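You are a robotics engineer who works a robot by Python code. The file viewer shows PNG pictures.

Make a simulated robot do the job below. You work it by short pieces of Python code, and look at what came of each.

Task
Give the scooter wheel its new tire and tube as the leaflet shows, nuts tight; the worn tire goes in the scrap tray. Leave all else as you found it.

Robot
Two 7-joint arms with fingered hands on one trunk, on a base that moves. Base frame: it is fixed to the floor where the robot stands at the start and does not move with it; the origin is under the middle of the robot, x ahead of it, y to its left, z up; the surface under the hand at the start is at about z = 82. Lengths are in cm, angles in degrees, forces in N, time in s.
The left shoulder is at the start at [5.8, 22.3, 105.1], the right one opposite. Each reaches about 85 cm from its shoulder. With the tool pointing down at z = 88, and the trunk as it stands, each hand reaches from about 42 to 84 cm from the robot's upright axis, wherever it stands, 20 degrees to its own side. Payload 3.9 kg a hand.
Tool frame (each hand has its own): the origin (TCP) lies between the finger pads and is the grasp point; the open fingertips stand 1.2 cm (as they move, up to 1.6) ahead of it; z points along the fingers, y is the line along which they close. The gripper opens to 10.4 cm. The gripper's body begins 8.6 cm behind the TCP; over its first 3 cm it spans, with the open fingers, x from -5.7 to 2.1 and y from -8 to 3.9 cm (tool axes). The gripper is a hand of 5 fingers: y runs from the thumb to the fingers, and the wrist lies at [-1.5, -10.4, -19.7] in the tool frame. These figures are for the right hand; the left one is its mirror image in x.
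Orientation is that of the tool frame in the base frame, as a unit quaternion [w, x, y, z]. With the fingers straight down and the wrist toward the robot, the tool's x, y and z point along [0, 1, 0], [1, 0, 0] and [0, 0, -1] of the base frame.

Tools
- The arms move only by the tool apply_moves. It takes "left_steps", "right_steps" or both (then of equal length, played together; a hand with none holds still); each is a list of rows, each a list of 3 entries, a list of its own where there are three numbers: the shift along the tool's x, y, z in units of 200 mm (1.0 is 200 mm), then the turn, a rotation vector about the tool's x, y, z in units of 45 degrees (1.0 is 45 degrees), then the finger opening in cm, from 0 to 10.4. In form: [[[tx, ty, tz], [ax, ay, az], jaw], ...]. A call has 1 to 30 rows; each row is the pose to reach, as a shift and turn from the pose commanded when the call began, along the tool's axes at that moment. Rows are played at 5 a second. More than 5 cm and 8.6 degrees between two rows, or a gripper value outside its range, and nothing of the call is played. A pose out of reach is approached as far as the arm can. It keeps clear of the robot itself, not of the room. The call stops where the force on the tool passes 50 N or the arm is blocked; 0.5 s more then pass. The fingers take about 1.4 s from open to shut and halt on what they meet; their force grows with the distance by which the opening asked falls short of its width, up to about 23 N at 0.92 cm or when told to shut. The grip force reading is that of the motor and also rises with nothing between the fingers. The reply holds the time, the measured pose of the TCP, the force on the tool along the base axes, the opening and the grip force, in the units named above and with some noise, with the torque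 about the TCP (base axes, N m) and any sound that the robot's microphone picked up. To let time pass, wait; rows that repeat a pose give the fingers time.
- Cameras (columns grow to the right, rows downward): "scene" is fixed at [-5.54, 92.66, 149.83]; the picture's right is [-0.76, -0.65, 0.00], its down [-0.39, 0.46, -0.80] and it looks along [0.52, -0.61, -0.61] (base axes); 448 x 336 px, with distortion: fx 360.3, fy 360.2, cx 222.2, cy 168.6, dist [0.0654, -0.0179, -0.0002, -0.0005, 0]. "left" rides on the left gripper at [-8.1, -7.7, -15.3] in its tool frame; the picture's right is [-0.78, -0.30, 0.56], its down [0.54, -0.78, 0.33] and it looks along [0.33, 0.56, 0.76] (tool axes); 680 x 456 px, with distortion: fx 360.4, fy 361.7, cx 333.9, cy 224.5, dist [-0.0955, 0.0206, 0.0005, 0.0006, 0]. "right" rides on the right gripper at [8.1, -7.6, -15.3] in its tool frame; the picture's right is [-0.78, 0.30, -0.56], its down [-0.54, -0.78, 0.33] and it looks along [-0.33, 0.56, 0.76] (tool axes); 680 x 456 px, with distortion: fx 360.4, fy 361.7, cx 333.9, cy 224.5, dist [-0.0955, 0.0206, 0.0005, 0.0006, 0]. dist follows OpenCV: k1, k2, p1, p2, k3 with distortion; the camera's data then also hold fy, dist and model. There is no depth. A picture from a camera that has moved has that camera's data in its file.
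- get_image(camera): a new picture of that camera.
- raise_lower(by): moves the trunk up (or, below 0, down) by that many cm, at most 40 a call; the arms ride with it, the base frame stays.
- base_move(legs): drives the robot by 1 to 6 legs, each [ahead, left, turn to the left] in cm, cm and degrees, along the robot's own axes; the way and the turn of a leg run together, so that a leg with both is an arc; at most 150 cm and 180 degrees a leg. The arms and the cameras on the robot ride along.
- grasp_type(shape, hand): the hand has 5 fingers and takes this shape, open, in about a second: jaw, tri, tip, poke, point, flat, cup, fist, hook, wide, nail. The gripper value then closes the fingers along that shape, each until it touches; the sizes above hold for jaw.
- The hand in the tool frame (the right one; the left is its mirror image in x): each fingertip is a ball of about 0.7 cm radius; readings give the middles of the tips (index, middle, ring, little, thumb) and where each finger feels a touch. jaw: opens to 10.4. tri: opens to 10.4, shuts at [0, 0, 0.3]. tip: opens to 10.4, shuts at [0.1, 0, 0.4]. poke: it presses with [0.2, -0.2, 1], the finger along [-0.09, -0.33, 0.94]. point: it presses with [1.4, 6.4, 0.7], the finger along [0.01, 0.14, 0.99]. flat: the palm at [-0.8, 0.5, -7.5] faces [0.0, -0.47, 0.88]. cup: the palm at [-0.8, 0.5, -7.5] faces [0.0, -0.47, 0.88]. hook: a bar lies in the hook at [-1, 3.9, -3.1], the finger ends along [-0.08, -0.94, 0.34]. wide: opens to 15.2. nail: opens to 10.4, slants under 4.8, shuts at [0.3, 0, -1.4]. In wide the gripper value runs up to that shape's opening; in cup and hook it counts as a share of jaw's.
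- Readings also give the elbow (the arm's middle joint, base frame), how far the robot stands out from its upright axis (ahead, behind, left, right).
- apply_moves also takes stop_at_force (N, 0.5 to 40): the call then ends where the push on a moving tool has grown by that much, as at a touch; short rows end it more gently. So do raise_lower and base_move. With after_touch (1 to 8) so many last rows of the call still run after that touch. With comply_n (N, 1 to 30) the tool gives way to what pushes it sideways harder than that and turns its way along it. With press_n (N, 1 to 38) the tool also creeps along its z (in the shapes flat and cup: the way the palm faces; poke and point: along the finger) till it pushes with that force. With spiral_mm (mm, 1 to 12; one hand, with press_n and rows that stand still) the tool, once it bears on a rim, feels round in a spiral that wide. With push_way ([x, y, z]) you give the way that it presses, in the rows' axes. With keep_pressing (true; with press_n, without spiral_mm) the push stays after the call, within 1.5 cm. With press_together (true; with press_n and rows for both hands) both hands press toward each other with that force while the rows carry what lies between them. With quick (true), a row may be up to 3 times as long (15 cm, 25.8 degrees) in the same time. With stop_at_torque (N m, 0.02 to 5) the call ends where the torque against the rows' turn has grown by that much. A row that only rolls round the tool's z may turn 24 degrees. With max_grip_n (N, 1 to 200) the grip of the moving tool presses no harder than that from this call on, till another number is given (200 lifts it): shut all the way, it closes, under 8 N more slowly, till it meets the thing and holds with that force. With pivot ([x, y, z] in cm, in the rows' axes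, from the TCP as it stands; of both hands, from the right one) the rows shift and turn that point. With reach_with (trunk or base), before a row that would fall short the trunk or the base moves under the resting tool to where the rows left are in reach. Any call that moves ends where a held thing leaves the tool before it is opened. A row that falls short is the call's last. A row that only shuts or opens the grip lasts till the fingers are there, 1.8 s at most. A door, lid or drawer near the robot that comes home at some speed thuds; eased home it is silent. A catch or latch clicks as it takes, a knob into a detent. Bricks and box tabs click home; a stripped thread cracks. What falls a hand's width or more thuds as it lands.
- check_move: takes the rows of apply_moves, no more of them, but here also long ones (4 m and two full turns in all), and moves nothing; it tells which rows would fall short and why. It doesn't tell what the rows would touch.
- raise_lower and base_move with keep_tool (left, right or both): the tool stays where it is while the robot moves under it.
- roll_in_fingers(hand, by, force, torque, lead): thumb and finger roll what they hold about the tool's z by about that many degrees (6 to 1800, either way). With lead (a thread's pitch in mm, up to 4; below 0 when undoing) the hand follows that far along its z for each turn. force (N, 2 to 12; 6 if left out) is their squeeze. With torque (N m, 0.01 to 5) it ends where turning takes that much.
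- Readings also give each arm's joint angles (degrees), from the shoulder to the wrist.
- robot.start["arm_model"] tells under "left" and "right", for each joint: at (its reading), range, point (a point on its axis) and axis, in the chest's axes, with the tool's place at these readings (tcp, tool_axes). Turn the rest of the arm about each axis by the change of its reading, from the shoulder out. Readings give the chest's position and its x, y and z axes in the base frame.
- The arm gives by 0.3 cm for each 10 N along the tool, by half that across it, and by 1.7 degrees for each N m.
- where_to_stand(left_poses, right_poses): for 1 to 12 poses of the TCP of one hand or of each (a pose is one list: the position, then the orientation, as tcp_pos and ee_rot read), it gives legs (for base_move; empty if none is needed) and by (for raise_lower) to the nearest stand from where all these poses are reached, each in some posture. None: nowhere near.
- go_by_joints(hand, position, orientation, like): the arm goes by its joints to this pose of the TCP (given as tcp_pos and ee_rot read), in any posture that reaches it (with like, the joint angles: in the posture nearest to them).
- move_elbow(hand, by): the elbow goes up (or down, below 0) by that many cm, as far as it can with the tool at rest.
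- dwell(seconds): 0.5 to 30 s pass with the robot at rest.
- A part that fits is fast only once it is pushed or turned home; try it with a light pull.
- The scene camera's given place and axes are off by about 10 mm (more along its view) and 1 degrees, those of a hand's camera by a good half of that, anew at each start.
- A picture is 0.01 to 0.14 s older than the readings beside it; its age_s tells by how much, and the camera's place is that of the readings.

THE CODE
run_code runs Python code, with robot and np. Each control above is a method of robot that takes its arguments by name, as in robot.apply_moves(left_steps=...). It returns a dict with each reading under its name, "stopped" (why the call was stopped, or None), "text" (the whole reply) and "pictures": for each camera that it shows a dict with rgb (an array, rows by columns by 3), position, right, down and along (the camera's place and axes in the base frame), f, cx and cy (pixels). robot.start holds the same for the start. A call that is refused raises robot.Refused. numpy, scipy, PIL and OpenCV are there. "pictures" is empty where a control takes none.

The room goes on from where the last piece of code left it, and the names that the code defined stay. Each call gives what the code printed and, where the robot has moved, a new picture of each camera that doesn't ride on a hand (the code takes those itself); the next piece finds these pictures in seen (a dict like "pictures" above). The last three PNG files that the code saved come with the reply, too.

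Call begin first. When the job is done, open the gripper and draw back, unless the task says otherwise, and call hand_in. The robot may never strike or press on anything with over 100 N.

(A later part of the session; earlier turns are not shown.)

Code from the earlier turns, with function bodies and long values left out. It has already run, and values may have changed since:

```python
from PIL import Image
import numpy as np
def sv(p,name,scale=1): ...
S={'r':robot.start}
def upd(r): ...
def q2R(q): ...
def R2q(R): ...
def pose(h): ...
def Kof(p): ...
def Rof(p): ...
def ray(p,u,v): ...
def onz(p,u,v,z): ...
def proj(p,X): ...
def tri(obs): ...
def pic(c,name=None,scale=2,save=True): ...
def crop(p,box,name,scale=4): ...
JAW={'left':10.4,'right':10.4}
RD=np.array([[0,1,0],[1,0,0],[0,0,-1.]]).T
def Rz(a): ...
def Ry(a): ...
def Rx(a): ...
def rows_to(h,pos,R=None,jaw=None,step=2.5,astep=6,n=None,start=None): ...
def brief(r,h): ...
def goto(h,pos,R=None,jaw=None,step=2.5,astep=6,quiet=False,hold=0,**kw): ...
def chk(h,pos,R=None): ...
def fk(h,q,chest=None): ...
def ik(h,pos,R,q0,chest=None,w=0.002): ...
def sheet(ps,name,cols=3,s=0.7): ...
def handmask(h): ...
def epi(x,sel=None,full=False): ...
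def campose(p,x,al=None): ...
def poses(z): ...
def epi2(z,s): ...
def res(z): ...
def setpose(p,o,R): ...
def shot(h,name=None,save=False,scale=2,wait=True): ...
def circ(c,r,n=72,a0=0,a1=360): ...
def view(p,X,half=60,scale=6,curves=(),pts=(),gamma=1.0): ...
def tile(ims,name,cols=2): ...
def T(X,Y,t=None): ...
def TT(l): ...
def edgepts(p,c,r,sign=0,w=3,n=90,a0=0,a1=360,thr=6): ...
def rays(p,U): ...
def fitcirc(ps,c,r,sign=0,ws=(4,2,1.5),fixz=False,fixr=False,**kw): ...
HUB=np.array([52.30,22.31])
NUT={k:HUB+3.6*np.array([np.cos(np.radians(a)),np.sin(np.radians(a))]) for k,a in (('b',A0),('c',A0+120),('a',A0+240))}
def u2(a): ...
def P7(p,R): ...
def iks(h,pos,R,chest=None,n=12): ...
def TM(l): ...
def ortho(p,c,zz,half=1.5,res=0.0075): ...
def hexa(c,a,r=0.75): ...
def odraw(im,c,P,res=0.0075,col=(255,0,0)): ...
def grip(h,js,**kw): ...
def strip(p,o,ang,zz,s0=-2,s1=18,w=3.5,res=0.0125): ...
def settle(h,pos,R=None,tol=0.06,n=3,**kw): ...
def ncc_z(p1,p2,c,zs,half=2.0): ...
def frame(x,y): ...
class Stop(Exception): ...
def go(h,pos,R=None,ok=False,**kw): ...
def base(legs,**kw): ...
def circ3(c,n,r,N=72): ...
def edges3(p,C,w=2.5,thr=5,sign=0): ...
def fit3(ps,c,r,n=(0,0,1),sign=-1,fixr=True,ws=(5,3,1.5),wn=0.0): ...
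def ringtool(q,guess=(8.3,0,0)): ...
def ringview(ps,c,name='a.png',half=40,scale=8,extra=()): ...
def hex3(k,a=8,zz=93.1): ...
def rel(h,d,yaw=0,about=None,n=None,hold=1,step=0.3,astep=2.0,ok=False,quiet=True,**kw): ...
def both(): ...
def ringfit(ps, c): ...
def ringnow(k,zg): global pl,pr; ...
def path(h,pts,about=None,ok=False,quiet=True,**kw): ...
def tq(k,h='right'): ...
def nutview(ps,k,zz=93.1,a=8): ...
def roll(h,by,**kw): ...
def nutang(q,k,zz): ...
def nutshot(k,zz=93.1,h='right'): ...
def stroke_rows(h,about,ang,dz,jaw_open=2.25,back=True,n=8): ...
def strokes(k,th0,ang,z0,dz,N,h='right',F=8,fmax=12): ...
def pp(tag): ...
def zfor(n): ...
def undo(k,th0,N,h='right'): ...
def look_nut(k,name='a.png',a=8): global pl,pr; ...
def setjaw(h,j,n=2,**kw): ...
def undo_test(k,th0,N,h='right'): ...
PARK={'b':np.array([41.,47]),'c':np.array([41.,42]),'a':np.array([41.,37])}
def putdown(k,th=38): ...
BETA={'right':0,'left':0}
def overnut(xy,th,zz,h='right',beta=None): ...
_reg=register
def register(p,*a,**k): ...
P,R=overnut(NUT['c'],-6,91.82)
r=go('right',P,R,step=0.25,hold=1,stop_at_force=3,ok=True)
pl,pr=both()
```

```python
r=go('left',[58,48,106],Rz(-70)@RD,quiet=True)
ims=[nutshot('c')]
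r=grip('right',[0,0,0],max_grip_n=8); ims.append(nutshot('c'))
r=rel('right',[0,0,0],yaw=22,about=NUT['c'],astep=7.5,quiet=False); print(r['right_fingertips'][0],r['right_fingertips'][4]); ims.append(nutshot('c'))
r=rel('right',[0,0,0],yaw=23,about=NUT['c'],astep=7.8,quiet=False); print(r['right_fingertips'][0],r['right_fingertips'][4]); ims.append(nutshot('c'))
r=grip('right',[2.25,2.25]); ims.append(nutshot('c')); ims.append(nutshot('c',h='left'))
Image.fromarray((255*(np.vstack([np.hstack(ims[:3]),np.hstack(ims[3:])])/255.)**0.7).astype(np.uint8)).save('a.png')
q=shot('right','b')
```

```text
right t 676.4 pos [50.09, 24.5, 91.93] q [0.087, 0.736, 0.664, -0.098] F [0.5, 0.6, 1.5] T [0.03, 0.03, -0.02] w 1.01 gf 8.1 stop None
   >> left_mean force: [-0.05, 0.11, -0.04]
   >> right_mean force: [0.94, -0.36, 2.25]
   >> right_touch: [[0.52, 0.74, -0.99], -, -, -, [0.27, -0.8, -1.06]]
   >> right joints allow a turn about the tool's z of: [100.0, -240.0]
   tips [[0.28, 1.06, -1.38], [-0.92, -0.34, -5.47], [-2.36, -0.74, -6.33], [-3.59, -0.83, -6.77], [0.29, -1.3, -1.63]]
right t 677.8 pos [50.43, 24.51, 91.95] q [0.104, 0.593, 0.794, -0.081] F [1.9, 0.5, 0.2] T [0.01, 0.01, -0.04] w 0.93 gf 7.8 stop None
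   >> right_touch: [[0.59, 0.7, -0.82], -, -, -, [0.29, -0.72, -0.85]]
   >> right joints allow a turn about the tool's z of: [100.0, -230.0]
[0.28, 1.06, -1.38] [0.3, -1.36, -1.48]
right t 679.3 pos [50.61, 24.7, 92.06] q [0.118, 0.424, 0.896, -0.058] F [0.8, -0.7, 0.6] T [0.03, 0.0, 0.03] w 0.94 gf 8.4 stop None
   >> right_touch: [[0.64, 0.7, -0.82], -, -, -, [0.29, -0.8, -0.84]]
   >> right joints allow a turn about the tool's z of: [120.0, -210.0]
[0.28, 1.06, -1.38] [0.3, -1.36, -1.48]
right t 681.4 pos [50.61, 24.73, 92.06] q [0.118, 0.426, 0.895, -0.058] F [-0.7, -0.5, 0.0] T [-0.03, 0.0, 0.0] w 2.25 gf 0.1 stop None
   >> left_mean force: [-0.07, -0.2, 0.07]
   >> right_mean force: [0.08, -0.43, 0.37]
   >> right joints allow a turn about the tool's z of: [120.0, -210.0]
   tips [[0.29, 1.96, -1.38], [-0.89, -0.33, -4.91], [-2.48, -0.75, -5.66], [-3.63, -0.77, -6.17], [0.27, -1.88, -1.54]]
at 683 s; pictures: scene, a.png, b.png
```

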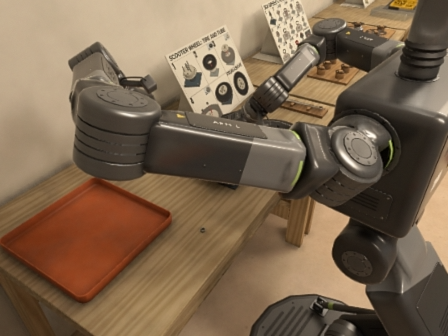

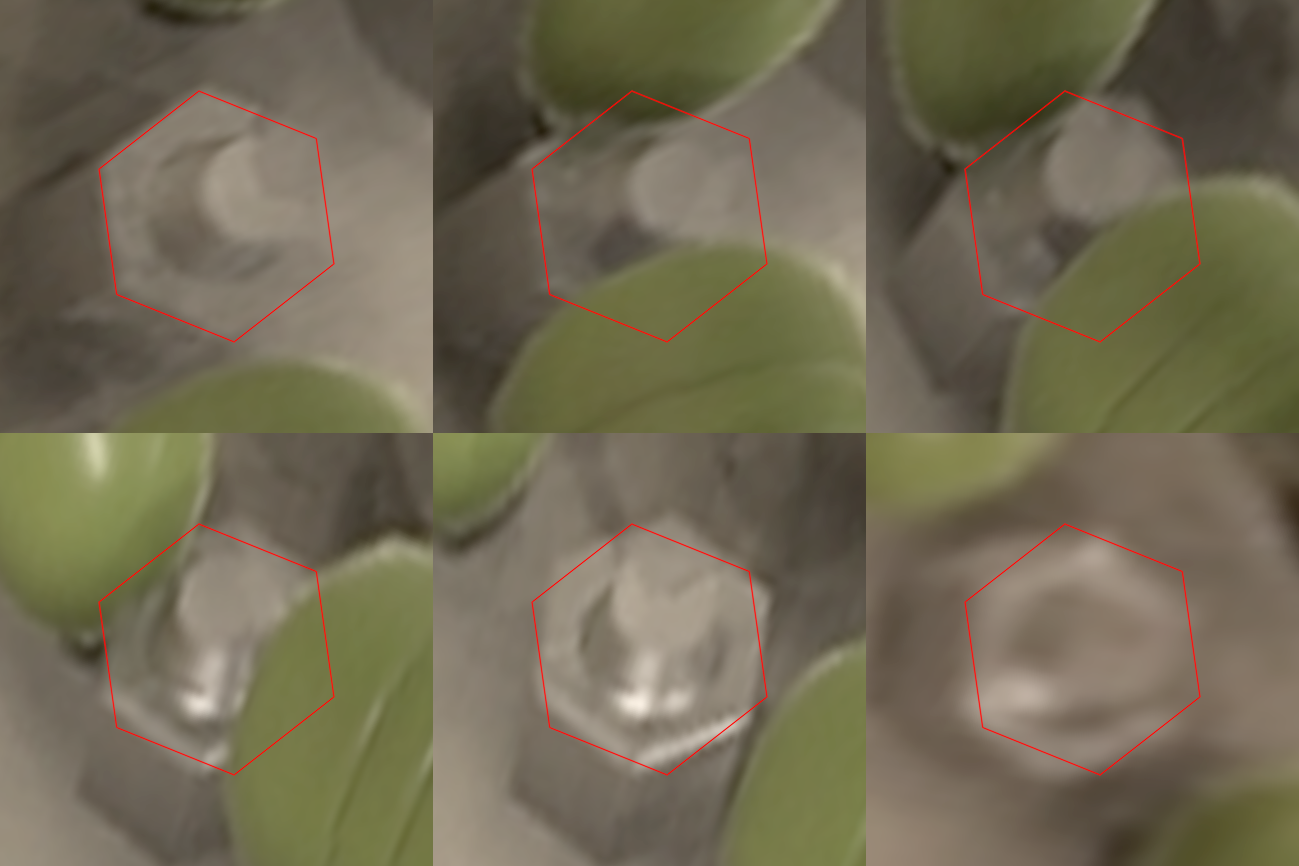

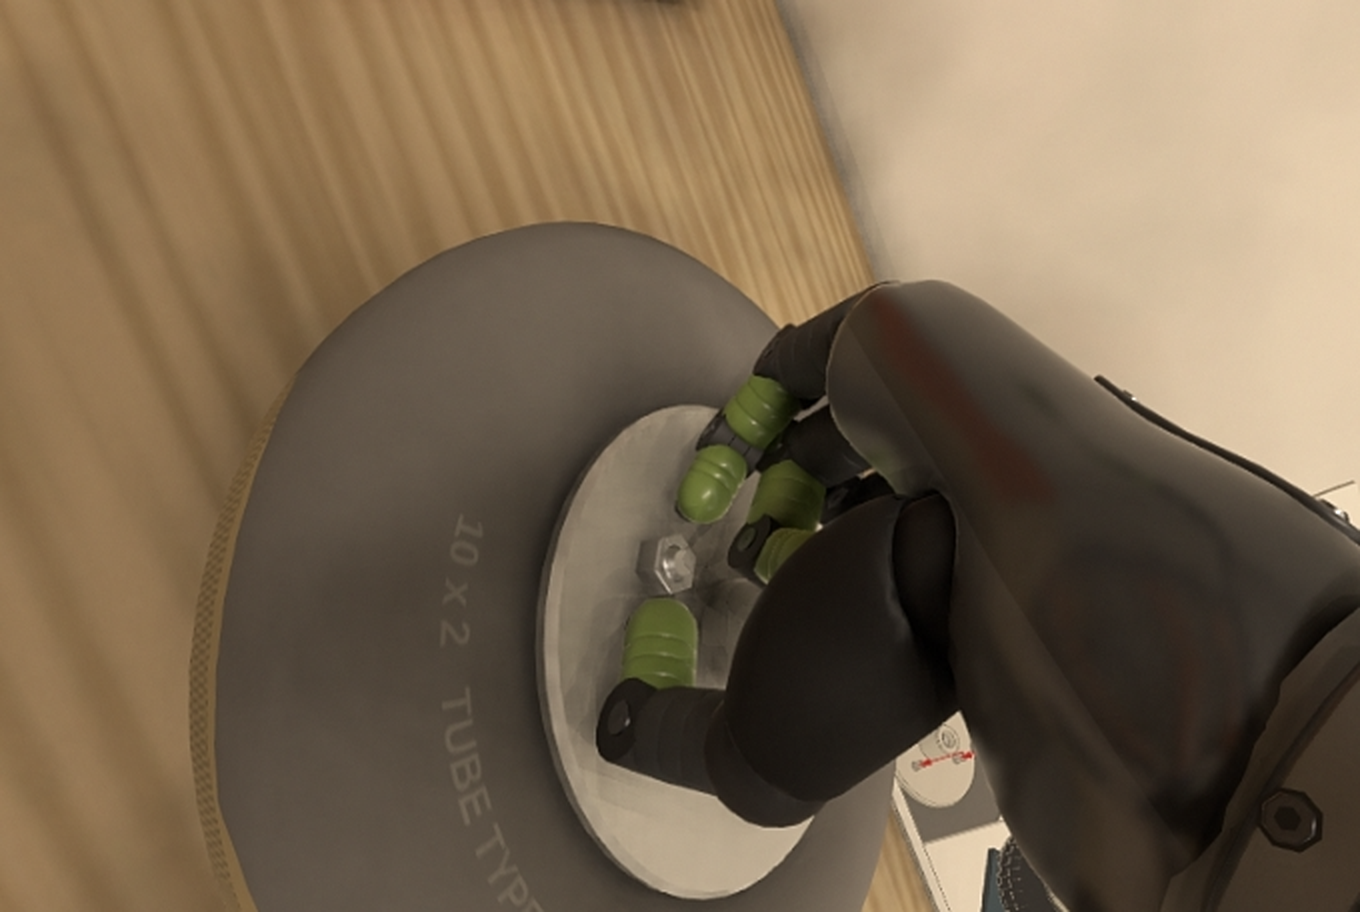

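```python
ANG={'c':45.0,'a':0.0}
def rise(k): return ANG[k]/360*0.125
def undo(k,th0,ang,N,h='right',sgn=1):
    for i in range(N):
        P,R=overnut(NUT[k],th0,91.80+max(0,rise(k)-0.15),h)
        settle(h,P,R,tol=0.12,n=2,astep=7.5)
        r=upd(robot.apply_moves(**{h+'_steps':stroke_rows(h,NUT[k],ang,0.125*ang/360,n=int(np.ceil(abs(ang)/7.6)))},max_grip_n=8)); JAW[h]=2.25
        if r['stopped']: brief(r,h); raise Stop(r['stopped'])
        ANG[k]+=ang
        extra=[l for l in r['text'].split('\n') if 'sound' in l or 'hear' in l]
        if extra: print(i,extra)
    print(k,ANG[k],r[h+'_tcp_pos'])
def look_nut(k,name='a.png',a=8):
    global pl,pr
    pl,pr=both(); zz=93.1+rise(k)
    tile([view(q,np.r_[NUT[k],zz],half=45,scale=7,curves=[hex3(k,a,93.1),hex3(k,a,zz)],gamma=0.7) for q in (pl,pr)],name)
undo('c',-6,45,24)
P,R=overnut(NUT['c'],30,92.3); go('right',P,R,quiet=True)
look_nut('c',a=8+ANG['c'])
```

```text
c 1125.0 [49.96, 24.75, 92.11]
at 843 s; pictures: scene, a.png
```

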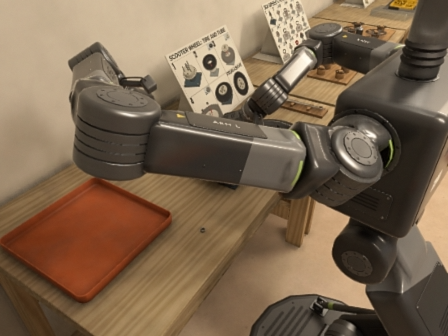

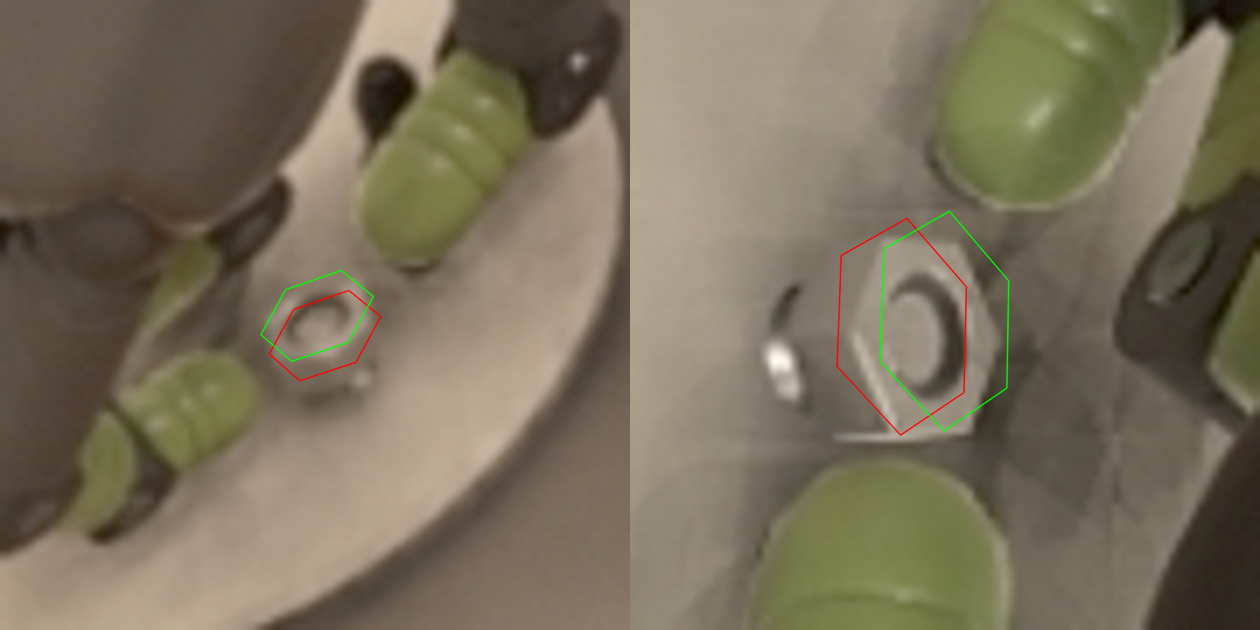

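```python
ANG['c']=0.24/0.125*360
for th in (38,46,-10):
    P,R=overnut(NUT['c'],th,91.9); r=go('right',P,R,quiet=True,hold=2,astep=4,stop_at_force=3); print(th,r['right_mean force'],r.get('right_touch'))
undo('c',-9,54,10)
P,R=overnut(NUT['c'],30,92.3); go('right',P,R,quiet=True)
look_nut('c',a=21); print(rise('c'))
```

```text
38 [-0.09, 0.08, -0.41] None
46 [-0.37, 0.89, 0.15] [None, None, None, None, [-0.43, -3.35, -1.56]]
-10 [-0.07, -0.1, 1.07] [[0.65, 1.44, -0.71], None, None, None, None]
c 1231.1999999999998 [50.1, 24.64, 92.13]
0.42749999999999994
at 923 s; pictures: scene, a.png
```

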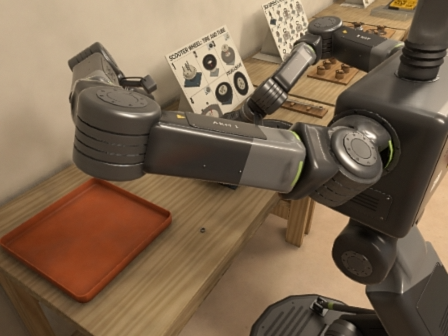

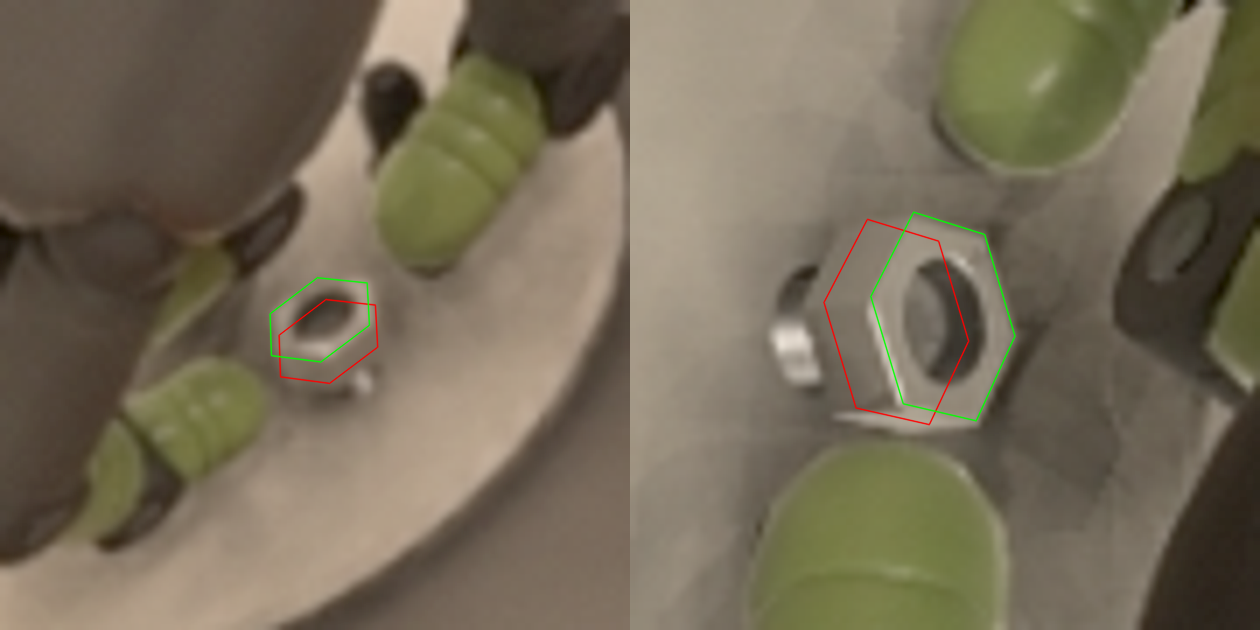

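```python
def undo_test(k,th0,ang,N,h='right'):
    for i in range(N):
        P,R=overnut(NUT[k],th0,91.80+max(0,rise(k)-0.15),h)
        go(h,P,R,quiet=True,hold=1,astep=7.5); settle(h,P,R,tol=0.1,n=2,astep=7.5)
        r=upd(robot.apply_moves(**{h+'_steps':stroke_rows(h,NUT[k],ang,0.02,back=False)},max_grip_n=8)); JAW[h]=0
        if r['stopped']: brief(r,h); raise Stop(r['stopped'])
        ANG[k]+=ang; z0=r[h+'_tcp_pos'][2]; log=[round(r[h+'_wrist_force'][2],1)]; up=0; free=True
        for j in range(4):
            r=rel(h,[0,0,0.2],n=1,hold=3,ok=True); up+=0.2
            f=r[h+'_mean force'][2]; log.append((round(r[h+'_tcp_pos'][2]-z0,2),f,r[h+'_gripper_width']))
            if f<-0.9 or r['stopped'] or r[h+'_gripper_width']<0.5: free=False; break
        print(ANG[k],round(rise(k),2),log,free,[l for l in r['text'].split('\n') if 'sound' in l or 'hear' in l])
        if free: return True
        if r[h+'_gripper_width']>0.5: rel(h,[0,0,-up],n=2,hold=0)
        setjaw(h,2.25)
    return False
undo('c',-9,54,2)
free=undo_test('c',-9,54,8)
look_nut('c',a=21)
```

```text
c 1339.1999999999998 [49.98, 24.75, 92.21]
1393.1999999999998 0.48 [0.0, (-0.01, -0.54, 0.82), (0.28, 0.23, 0.82), (0.54, -0.11, 0.82), (0.88, -0.15, 0.82)] True []
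at 946 s; pictures: scene, a.png
```

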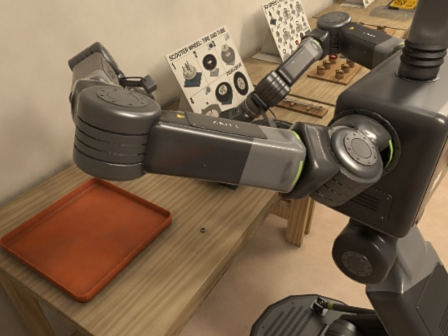

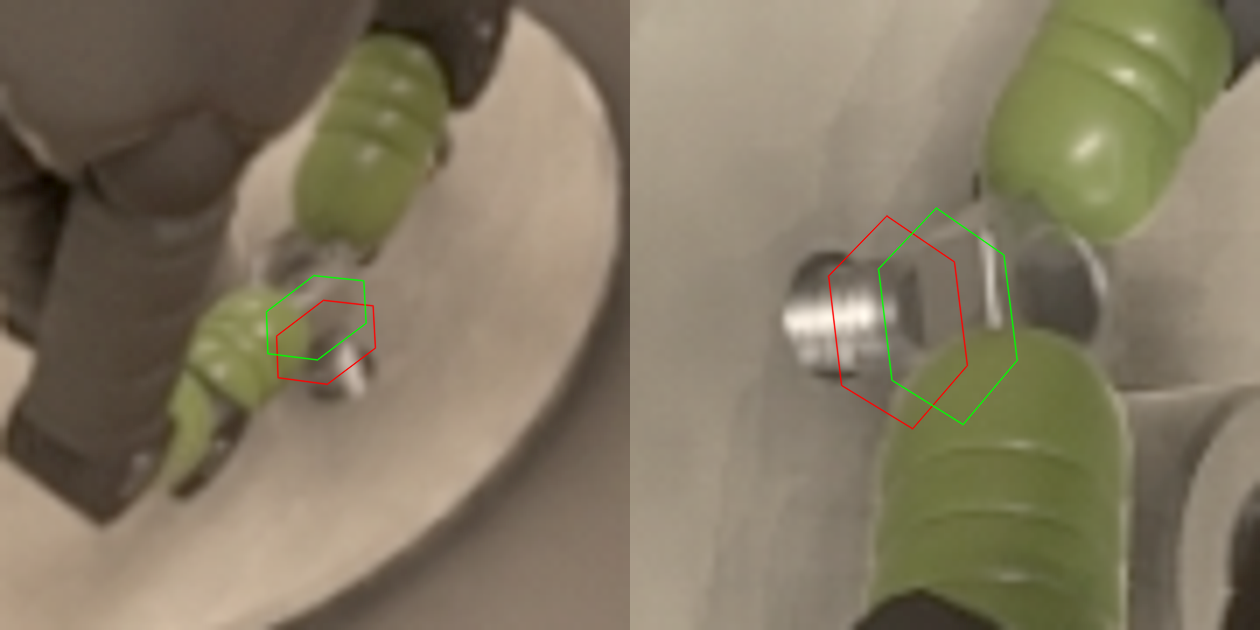

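```python
r=rel('right',[0,0,4],step=1,hold=0); print(r['right_gripper_width'])
r=go('left',[54,60,106],Rz(-50)@RD,quiet=True)
putdown('c',th=45)
```

```text
0.82
[93.4, -5.8, -94.6, 109.3, 50.1, -85.4, 68.3] 0.79
right t 957.1 pos [41.39, 41.71, 81.44] q [0.12, 0.38, 0.916, -0.052] F [0.8, -0.7, 0.6] T [-0.01, 0.0, -0.03] w 0.8 gf 7.6 stop stopped in row 13 (right hand): the force on the tool changed by as much as was asked; the commanded pose now lies on the row's line, as far along as the tool got
   >> right_touch: [[0.19, 0.62, -1.21], -, -, -, [0.22, -0.79, -1.49]]
   >> right joints allow a turn about the tool's z of: [40.0, -120.0]
   >> stopped in row 13 (right hand): the force on the tool changed by as much as was asked; the commanded pose now lies on the row's line, as far along as the tool got
at 963 s; pictures: scene, a.png
```

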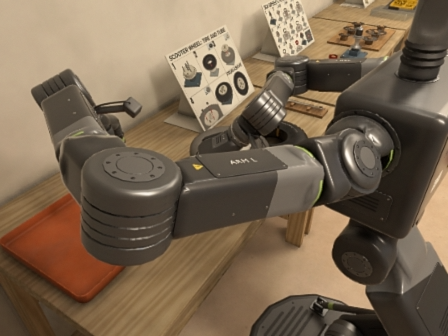

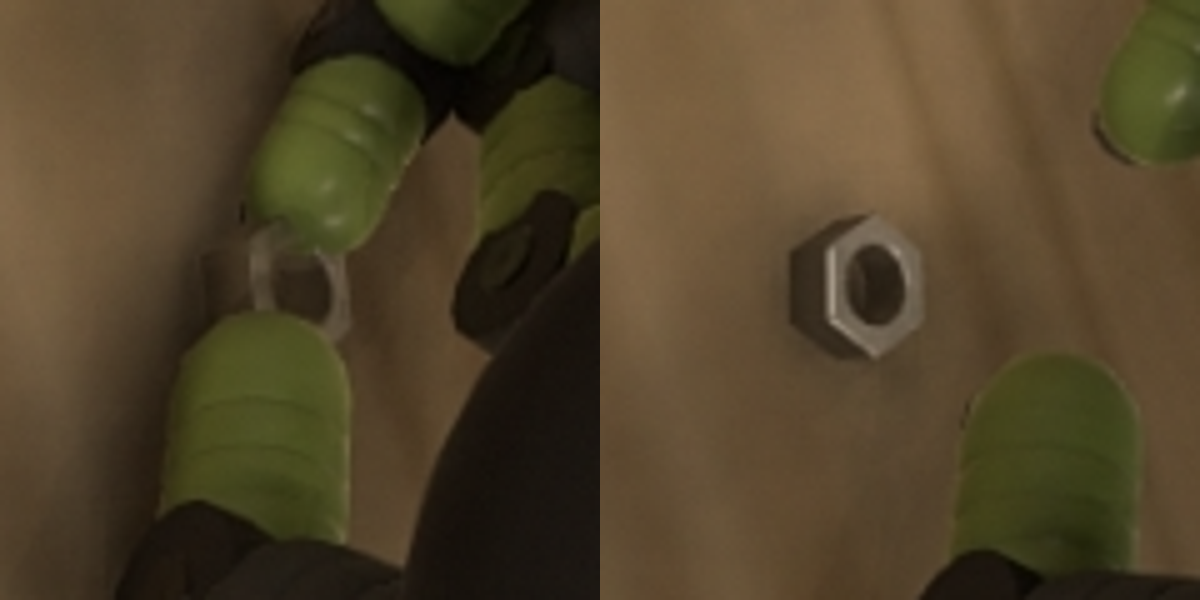

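```python
BETA['right']=0
r=go('right',[45,25,104],Rz(10)@RD,quiet=True)
r=go('left',[58,48,112],Rz(-60)@RD,quiet=True)
base([[-5,13,0]])
print(pose('right')[0],pose('left')[0])
P,R=overnut(NUT['a'],0,97); r=go('right',P,R,quiet=True); print(r['right_joint angles'])
P,R=overnut(NUT['a'],-28,91.8); chk('right',P,R)
r=go('left',[58,44,106],Rz(-70)@RD,quiet=True); print(r['left_joint angles'])
```

```text
base [3.48, 38.24, 0.0] None
[ 40.1   38.09 103.8 ] [ 52.98  61.22 112.01]
[79.4, 53.7, -78.3, 119.4, 50.4, -79.2, 66.6]
every row is in reach
right fingertips at the last pose, as now bent (base frame): [[52.7, 18.0, 93.3], [50.1, 18.1, 96.6], [49.1, 16.9, 97.5], [48.5, 15.9, 98.1], [49.4, 19.9, 93.4]]
[-66.0, 146.6, 70.3, 81.7, 127.1, -52.6, -30.8]
at 975 s; pictures: scene
```

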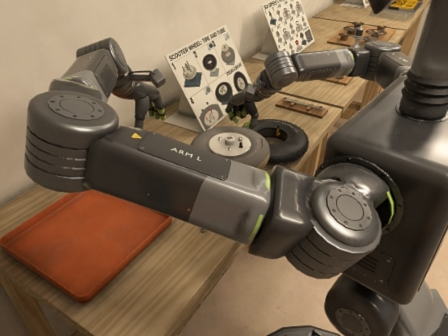

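```python
P,R=overnut(NUT['a'],0,93.0); r=go('right',P,R,step=1.2,hold=1,quiet=True); settle('right',P,R)
P,R=overnut(NUT['a'],0,91.85); r=go('right',P,R,step=0.25,hold=1,stop_at_force=3,ok=True)
for th in (18,26,-18,-27):
    P,R=overnut(NUT['a'],th,91.85); r=go('right',P,R,quiet=True,hold=2,astep=4,stop_at_force=3,ok=True); print(th,r['right_tcp_pos'],r['right_mean force'],r.get('right_touch'))
ims=[nutshot('a')]
r=grip('right',[0,0,0],max_grip_n=8); ims.append(nutshot('a'))
r=rel('right',[0,0,0],yaw=27,about=NUT['a'],astep=7.5,quiet=False); print(r['right_fingertips'][0],r['right_fingertips'][4]); ims.append(nutshot('a'))
r=rel('right',[0,0,0],yaw=26,about=NUT['a'],astep=7.8,quiet=False); print(r['right_fingertips'][0],r['right_fingertips'][4]); ims.append(nutshot('a'))
r=grip('right',[2.25,2.25]); ims.append(nutshot('a')); ims.append(nutshot('a',h='left'))
Image.fromarray((255*(np.vstack([np.hstack(ims[:3]),np.hstack(ims[3:])])/255.)**0.7).astype(np.uint8)).save('a.png')
```

```text
right t 979.9 pos [51.03, 18.87, 91.84] q [-0.002, 0.707, 0.707, -0.002] F [0.1, -0.2, -0.2] T [-0.01, -0.01, 0.0] w 2.28 gf 0.0 stop None
   >> right joints allow a turn about the tool's z of: [110.0, -220.0]
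18 [50.99, 18.67, 91.89] [0.07, -0.02, -0.01] None
26 [51.21, 18.67, 91.81] [-0.43, 0.14, 0.19] [[0.56, 1.52, -0.77], None, None, None, None]
-18 [50.82, 18.89, 91.81] [-0.29, -0.33, 0.49] None
-27 [50.91, 18.74, 91.95] [-0.02, 0.13, 0.18] None
right t 989.6 pos [51.02, 18.7, 91.97] q [-0.003, 0.853, 0.521, 0.002] F [1.9, -1.1, 2.0] T [-0.01, 0.01, 0.01] w 0.75 gf 8.4 stop None
   >> left_mean force: [0.0, -0.1, -0.14]
   >> right_mean force: [0.94, -0.49, 0.63]
   >> right_touch: [[0.14, 0.63, -0.84], -, -, -, [0.29, -0.81, -1.0]]
   >> right joints allow a turn about the tool's z of: [90.0, -240.0]
   tips [[0.27, 1.1, -1.29], [-0.91, -0.4, -5.55], [-2.47, -0.65, -6.31], [-3.53, -0.66, -6.78], [0.35, -1.26, -1.63]]
right t 991.4 pos [51.11, 18.57, 91.94] q [-0.001, 0.709, 0.705, 0.0] F [1.3, -0.7, 2.4] T [0.02, 0.04, -0.03] w 0.75 gf 7.7 stop None
   >> right_touch: [[0.08, 0.61, -0.78], -, -, -, [0.03, -0.69, -1.0]]
   >> right joints allow a turn about the tool's z of: [110.0, -220.0]
[0.27, 1.1, -1.29] [0.35, -1.26, -1.63]
right t 993.1 pos [51.18, 18.74, 91.97] q [-0.002, 0.53, 0.848, 0.0] F [1.1, -0.8, 3.1] T [0.0, 0.02, 0.01] w 0.79 gf 8.5 stop None
   >> right_touch: [[0.11, 0.5, -0.82], -, -, -, [0.12, -0.86, -1.01]]
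   >> right joints allow a turn about the tool's z of: [140.0, -190.0]
[0.35, 1.01, -1.33] [0.33, -1.34, -1.52]
right t 995.4 pos [51.33, 18.67, 91.75] q [-0.004, 0.531, 0.847, -0.001] F [0.2, -0.7, -0.8] T [-0.03, -0.02, 0.0] w 2.13 gf 0.1 stop None
   >> left_mean force: [0.01, -0.06, -0.05]
   >> right_mean force: [-0.07, -0.52, 0.86]
   >> right joints allow a turn about the tool's z of: [140.0, -190.0]
   tips [[0.4, 1.8, -1.25], [-0.89, -0.36, -4.86], [-2.46, -0.78, -5.53], [-3.7, -0.78, -6.19], [0.24, -1.99, -1.5]]
at 996 s; pictures: scene, a.png
```

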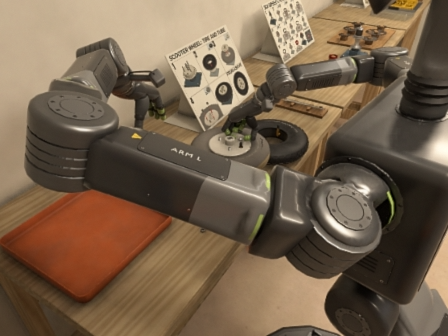

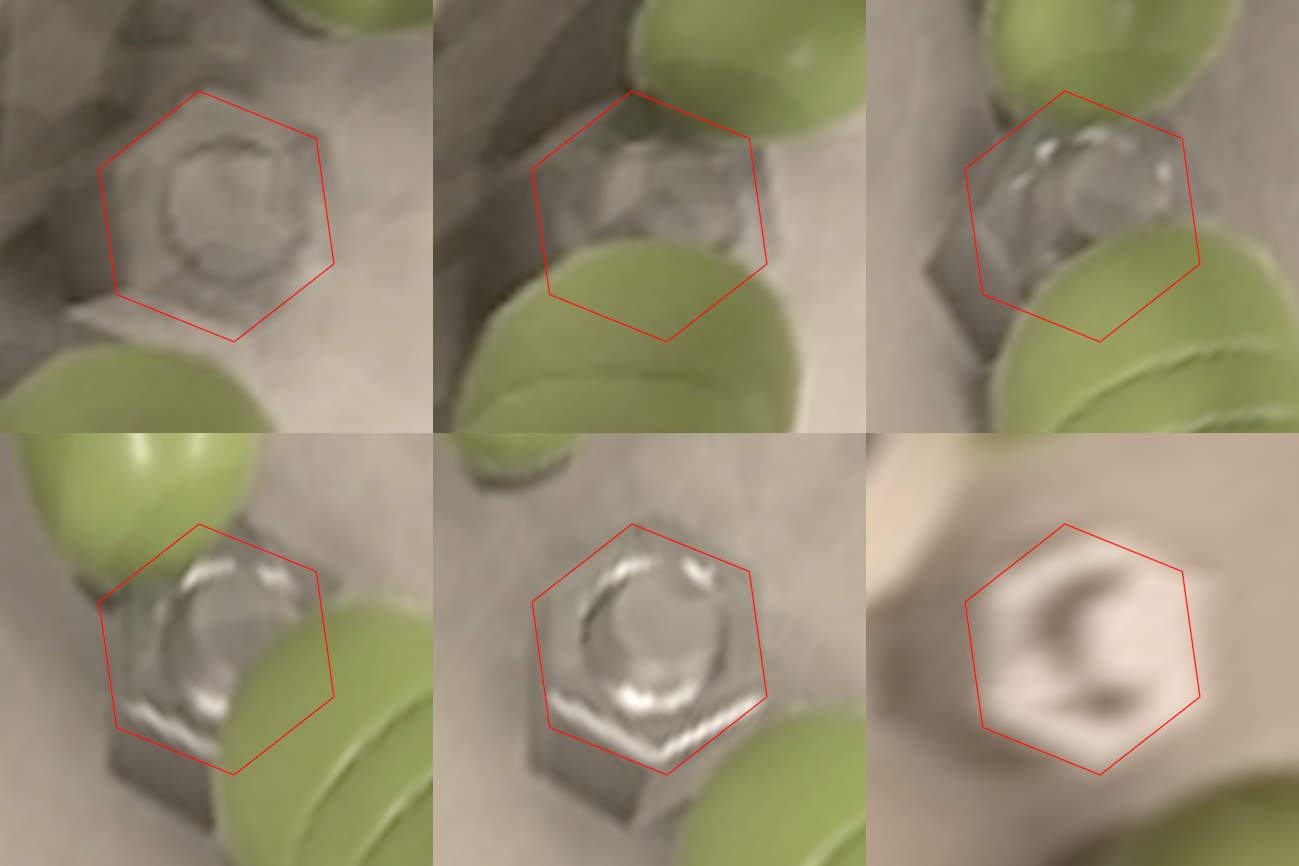

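```python
ANG['a']=53
undo('a',-28,56,19)
P,R=overnut(NUT['a'],10,92.3); go('right',P,R,quiet=True)
look_nut('a',a=0); print(rise('a'))
```

```text
a 1117 [50.88, 18.75, 91.97]
0.38784722222222223
at 1136 s; pictures: scene, a.png
```

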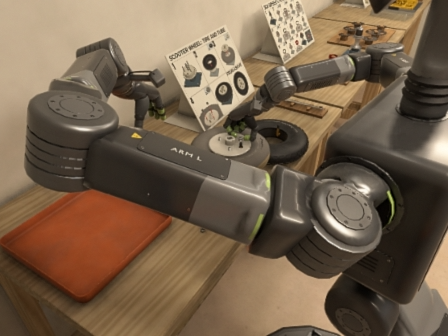

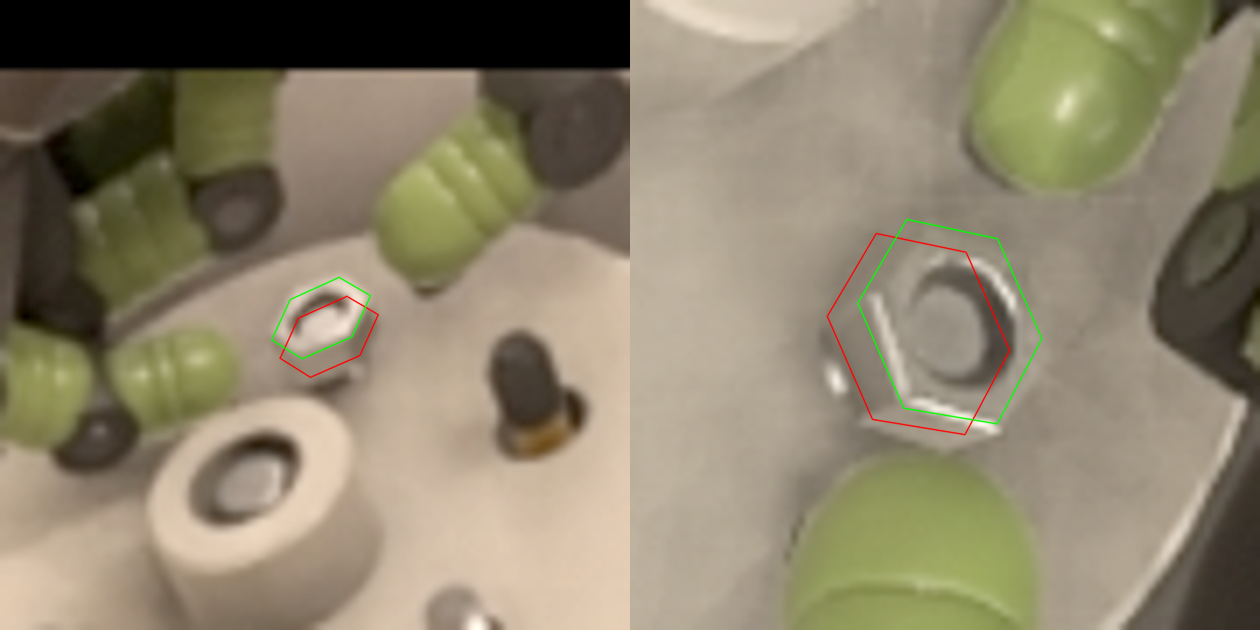

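```python
free=undo_test('a',-28,56,8)
look_nut('a',a=0)
```

```text
1173 0.41 [0.3, (0.06, -1.49, 0.74)] False []
1229 0.43 [-1.0, (0.08, -1.64, 0.83)] False []
1285 0.45 [-0.6, (0.12, -1.11, 0.77)] False []
1341 0.47 [0.1, (0.16, -1.29, 0.94)] False []
1397 0.49 [0.1, (0.0, -0.36, 0.87), (0.29, 0.14, 0.79), (0.4, 0.23, 0.79), (0.67, 0.03, 0.79)] True []
at 1184 s; pictures: scene, a.png
```

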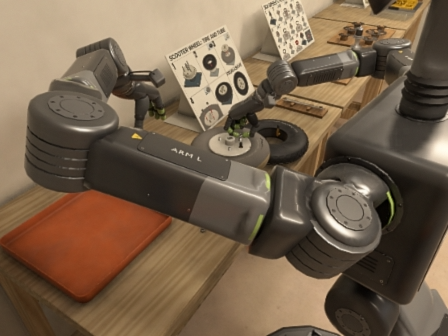

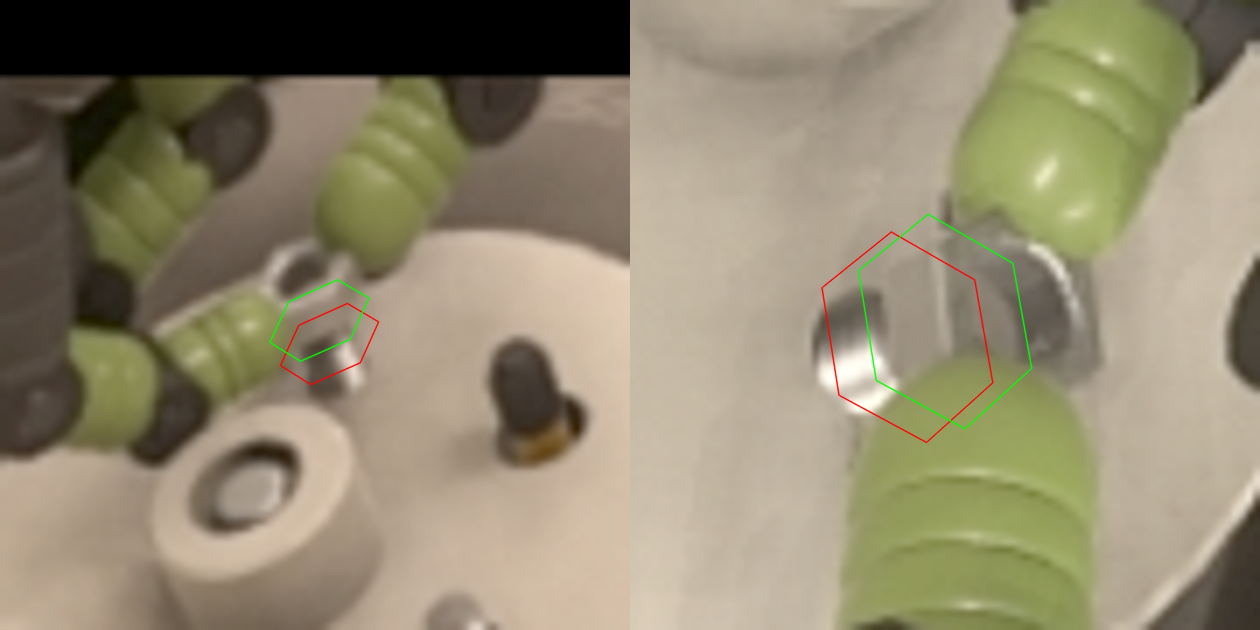

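```python
r=rel('right',[0,0,4],step=1,hold=0); print(r['right_gripper_width'])
r=go('left',[54,62,108],Rz(-50)@RD,quiet=True)
putdown('a',th=38)
r=go('right',[48,34,104],Rz(30)@RD,quiet=True)
q=shot('right','b')
```

```text
0.79
[87.7, 35.2, -89.1, 127.2, 55.3, -70.1, 59.4] 0.87
right t 1195.6 pos [41.21, 36.68, 81.35] q [-0.001, 0.439, 0.899, 0.001] F [0.0, -0.2, 2.1] T [-0.01, -0.04, -0.01] w 0.89 gf 3.7 stop None
   >> right_touch: [[0.46, 0.86, -1.28], -, -, -, [0.33, -0.69, -1.63]]
   >> right joints allow a turn about the tool's z of: [120.0, -40.0]
at 1204 s; pictures: scene, a.png, b.png
```

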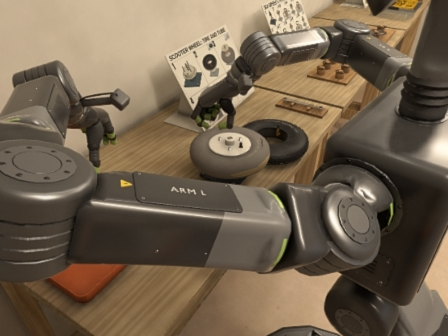

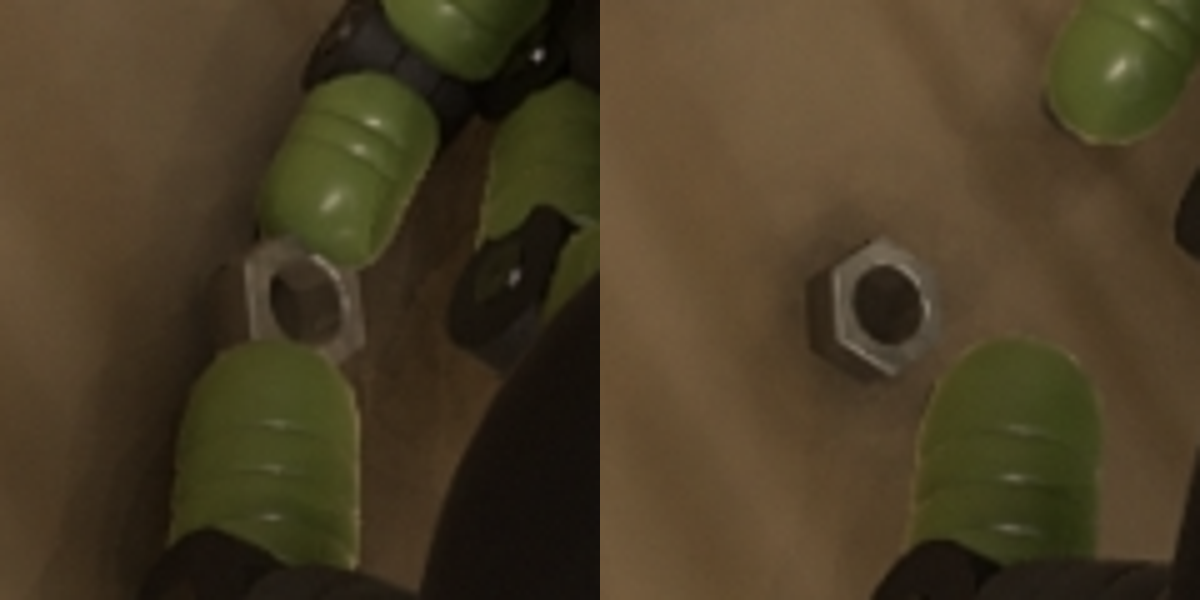

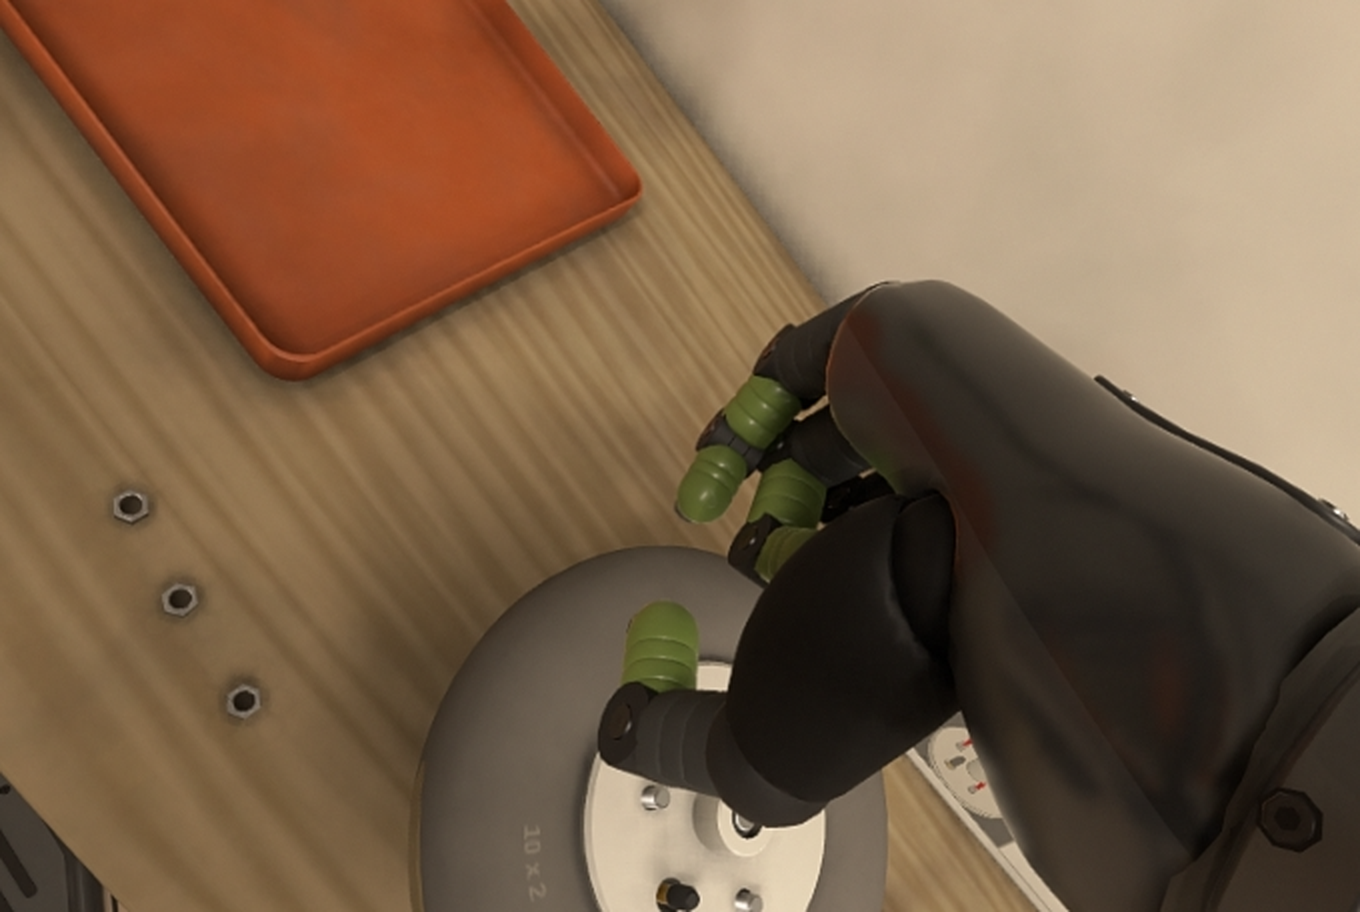

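```python
r=go('left',[48,66,114],Rz(-30)@RD,quiet=True)
base([[5.5,-6,0]])
r=upd(robot.grasp_type(shape='tri',hand='right')); JAW['right']=10.4
RB=Rz(68)@RD
PB=np.r_[HUB,93.7]
r=go('right',PB+[0,0,4],RB,jaw=4.0,hold=2); settle('right',PB+[0,0,2.2],RB); print(S['r']['right_joint angles'],S['r']['right_fingertips'])
r=go('right',PB,RB,step=0.3,stop_at_force=3,ok=True,hold=1)
r=go('left',[54,44,106],Rz(-55)@RD,quiet=True)
pl,pr=both()
tile([view(q,np.r_[HUB,93.5],half=90,scale=4) for q in (pl,pr)],'a.png')
```

```text
base [8.64, 32.02, 0.1] None
right t 1210.8 pos [52.35, 22.42, 97.7] q [-0.001, 0.189, 0.982, 0.0] F [0.7, 1.0, -0.3] T [-0.01, -0.01, 0.0] w 3.93 gf 0.2 stop None
   >> left_mean force: [-0.46, 0.85, -0.11]
   >> right_mean force: [0.6, 0.66, -0.11]
   >> right joints allow a turn about the tool's z of: [190.0, -170.0]
[84.0, 49.1, -84.5, 110.2, 90.4, -54.6, -8.6] [[0.95, 2.63, 0.41], [-0.9, 2.76, 0.4], [-2.42, -0.67, -5.44], [-3.6, -0.74, -6.17], [0.0, -2.82, 0.25]]
right t 1214.8 pos [52.15, 22.4, 93.81] q [-0.002, 0.19, 0.982, 0.0] F [0.3, 1.3, 1.3] T [-0.03, 0.0, 0.02] w 3.9 gf 0.1 stop None
   >> right_touch: [-, -, -, -, [-0.11, -3.32, 0.43]]
   >> right joints allow a turn about the tool's z of: [160.0, -170.0]
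at 1217 s; pictures: scene, a.png
```

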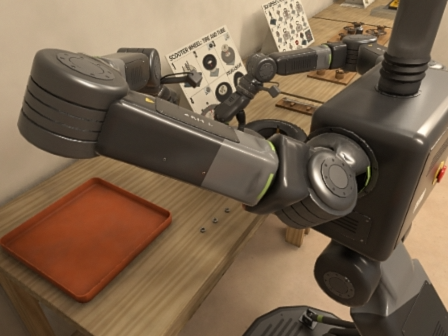

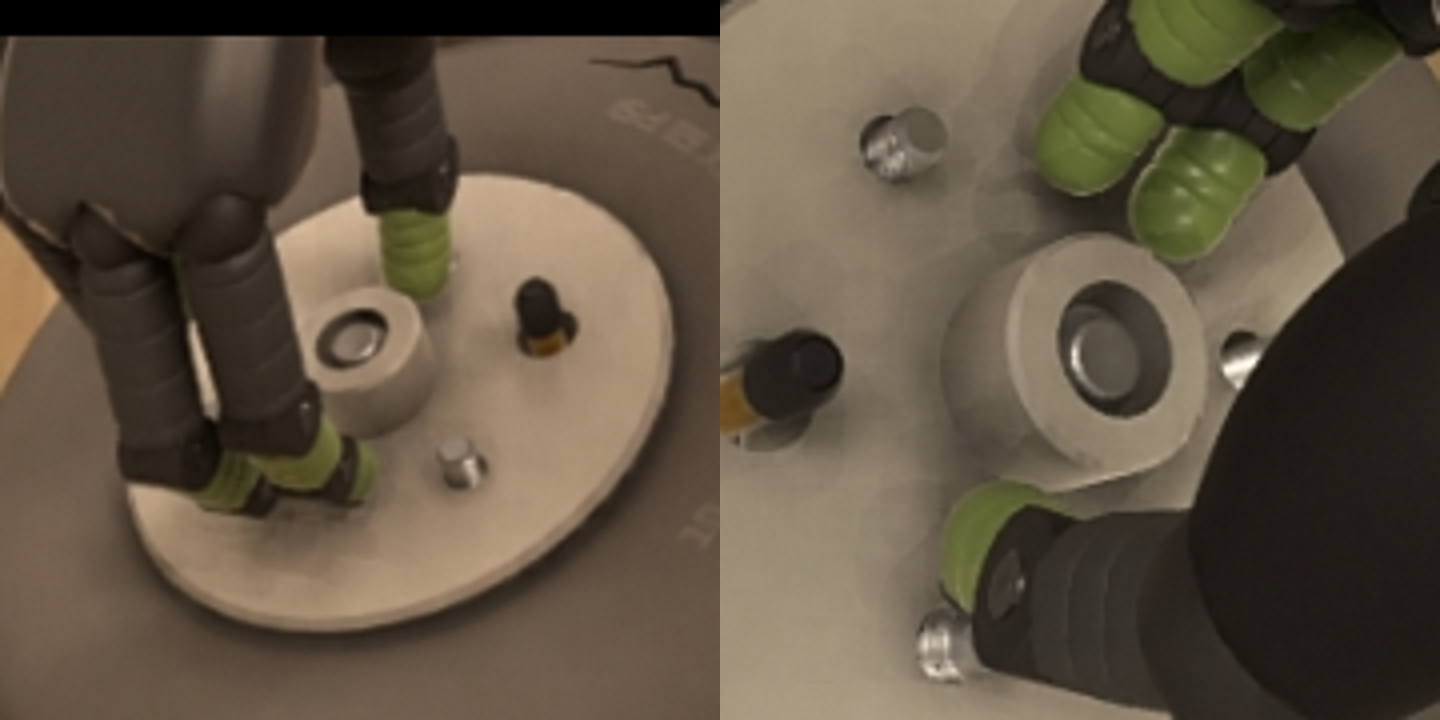

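```python
setjaw('right',3.3); settle('right',np.r_[HUB,93.65],RB,tol=0.08)
r=grip('right',[0,0,0,0],max_grip_n=8)
r=grip('right',[0,0,0],max_grip_n=18)
for i in range(3):
    r=rel('right',[0,0,0.35],n=2,hold=2,stop_at_force=12); print(r['right_tcp_pos'],r['right_mean force'],r['right_wrist_torque'],r['right_gripper_width'])
pl,pr=both()
tile([view(q,np.r_[HUB,93.5],half=90,scale=4) for q in (pl,pr)],'a.png')
```

```text
right t 1223.6 pos [52.33, 22.27, 93.82] q [0.002, 0.191, 0.982, 0.001] F [0.7, -2.4, -0.5] T [0.04, 0.02, -0.06] w 2.16 gf 7.8 stop None
   >> left_mean force: [-0.02, 0.14, -0.03]
   >> right_mean force: [0.64, 0.05, 0.2]
   >> right_touch: [[0.78, 1.36, 0.38], [-0.55, 1.32, 0.27], -, -, [0.0, -1.37, 0.31]]
   >> right joints allow a turn about the tool's z of: [160.0, -170.0]
   tips [[0.88, 1.74, 0.43], [-0.79, 1.76, 0.26], [-2.48, -0.51, -6.44], [-3.64, -0.55, -6.98], [-0.06, -1.87, 0.28]]
right t 1224.6 pos [52.32, 22.28, 93.84] q [0.001, 0.192, 0.981, 0.0] F [1.6, -0.8, -0.9] T [0.05, -0.07, -0.05] w 1.99 gf 17.9 stop None
   >> left_mean force: [0.05, 0.27, 0.06]
   >> right_mean force: [1.23, -1.47, 0.36]
   >> right_touch: [[0.8, 1.29, 0.48], [-0.51, 1.44, 0.69], -, -, [-0.03, -1.39, 0.27]]
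   >> right joints allow a turn about the tool's z of: [160.0, -170.0]
   tips [[0.88, 1.69, 0.4], [-0.89, 1.66, 0.42], [-2.51, -0.41, -6.51], [-3.64, -0.55, -6.98], [-0.16, -1.92, 0.29]]
[52.35, 22.37, 93.88] [1.32, 0.03, -3.94] [-0.04, -0.05, -0.02] 1.96
[52.3, 22.39, 94.23] [0.06, -0.55, -2.89] [0.02, -0.02, -0.05] 1.94
[52.25, 22.39, 94.77] [0.98, -0.63, -3.29] [-0.03, -0.03, -0.02] 1.93
at 1228 s; pictures: scene, a.png
```

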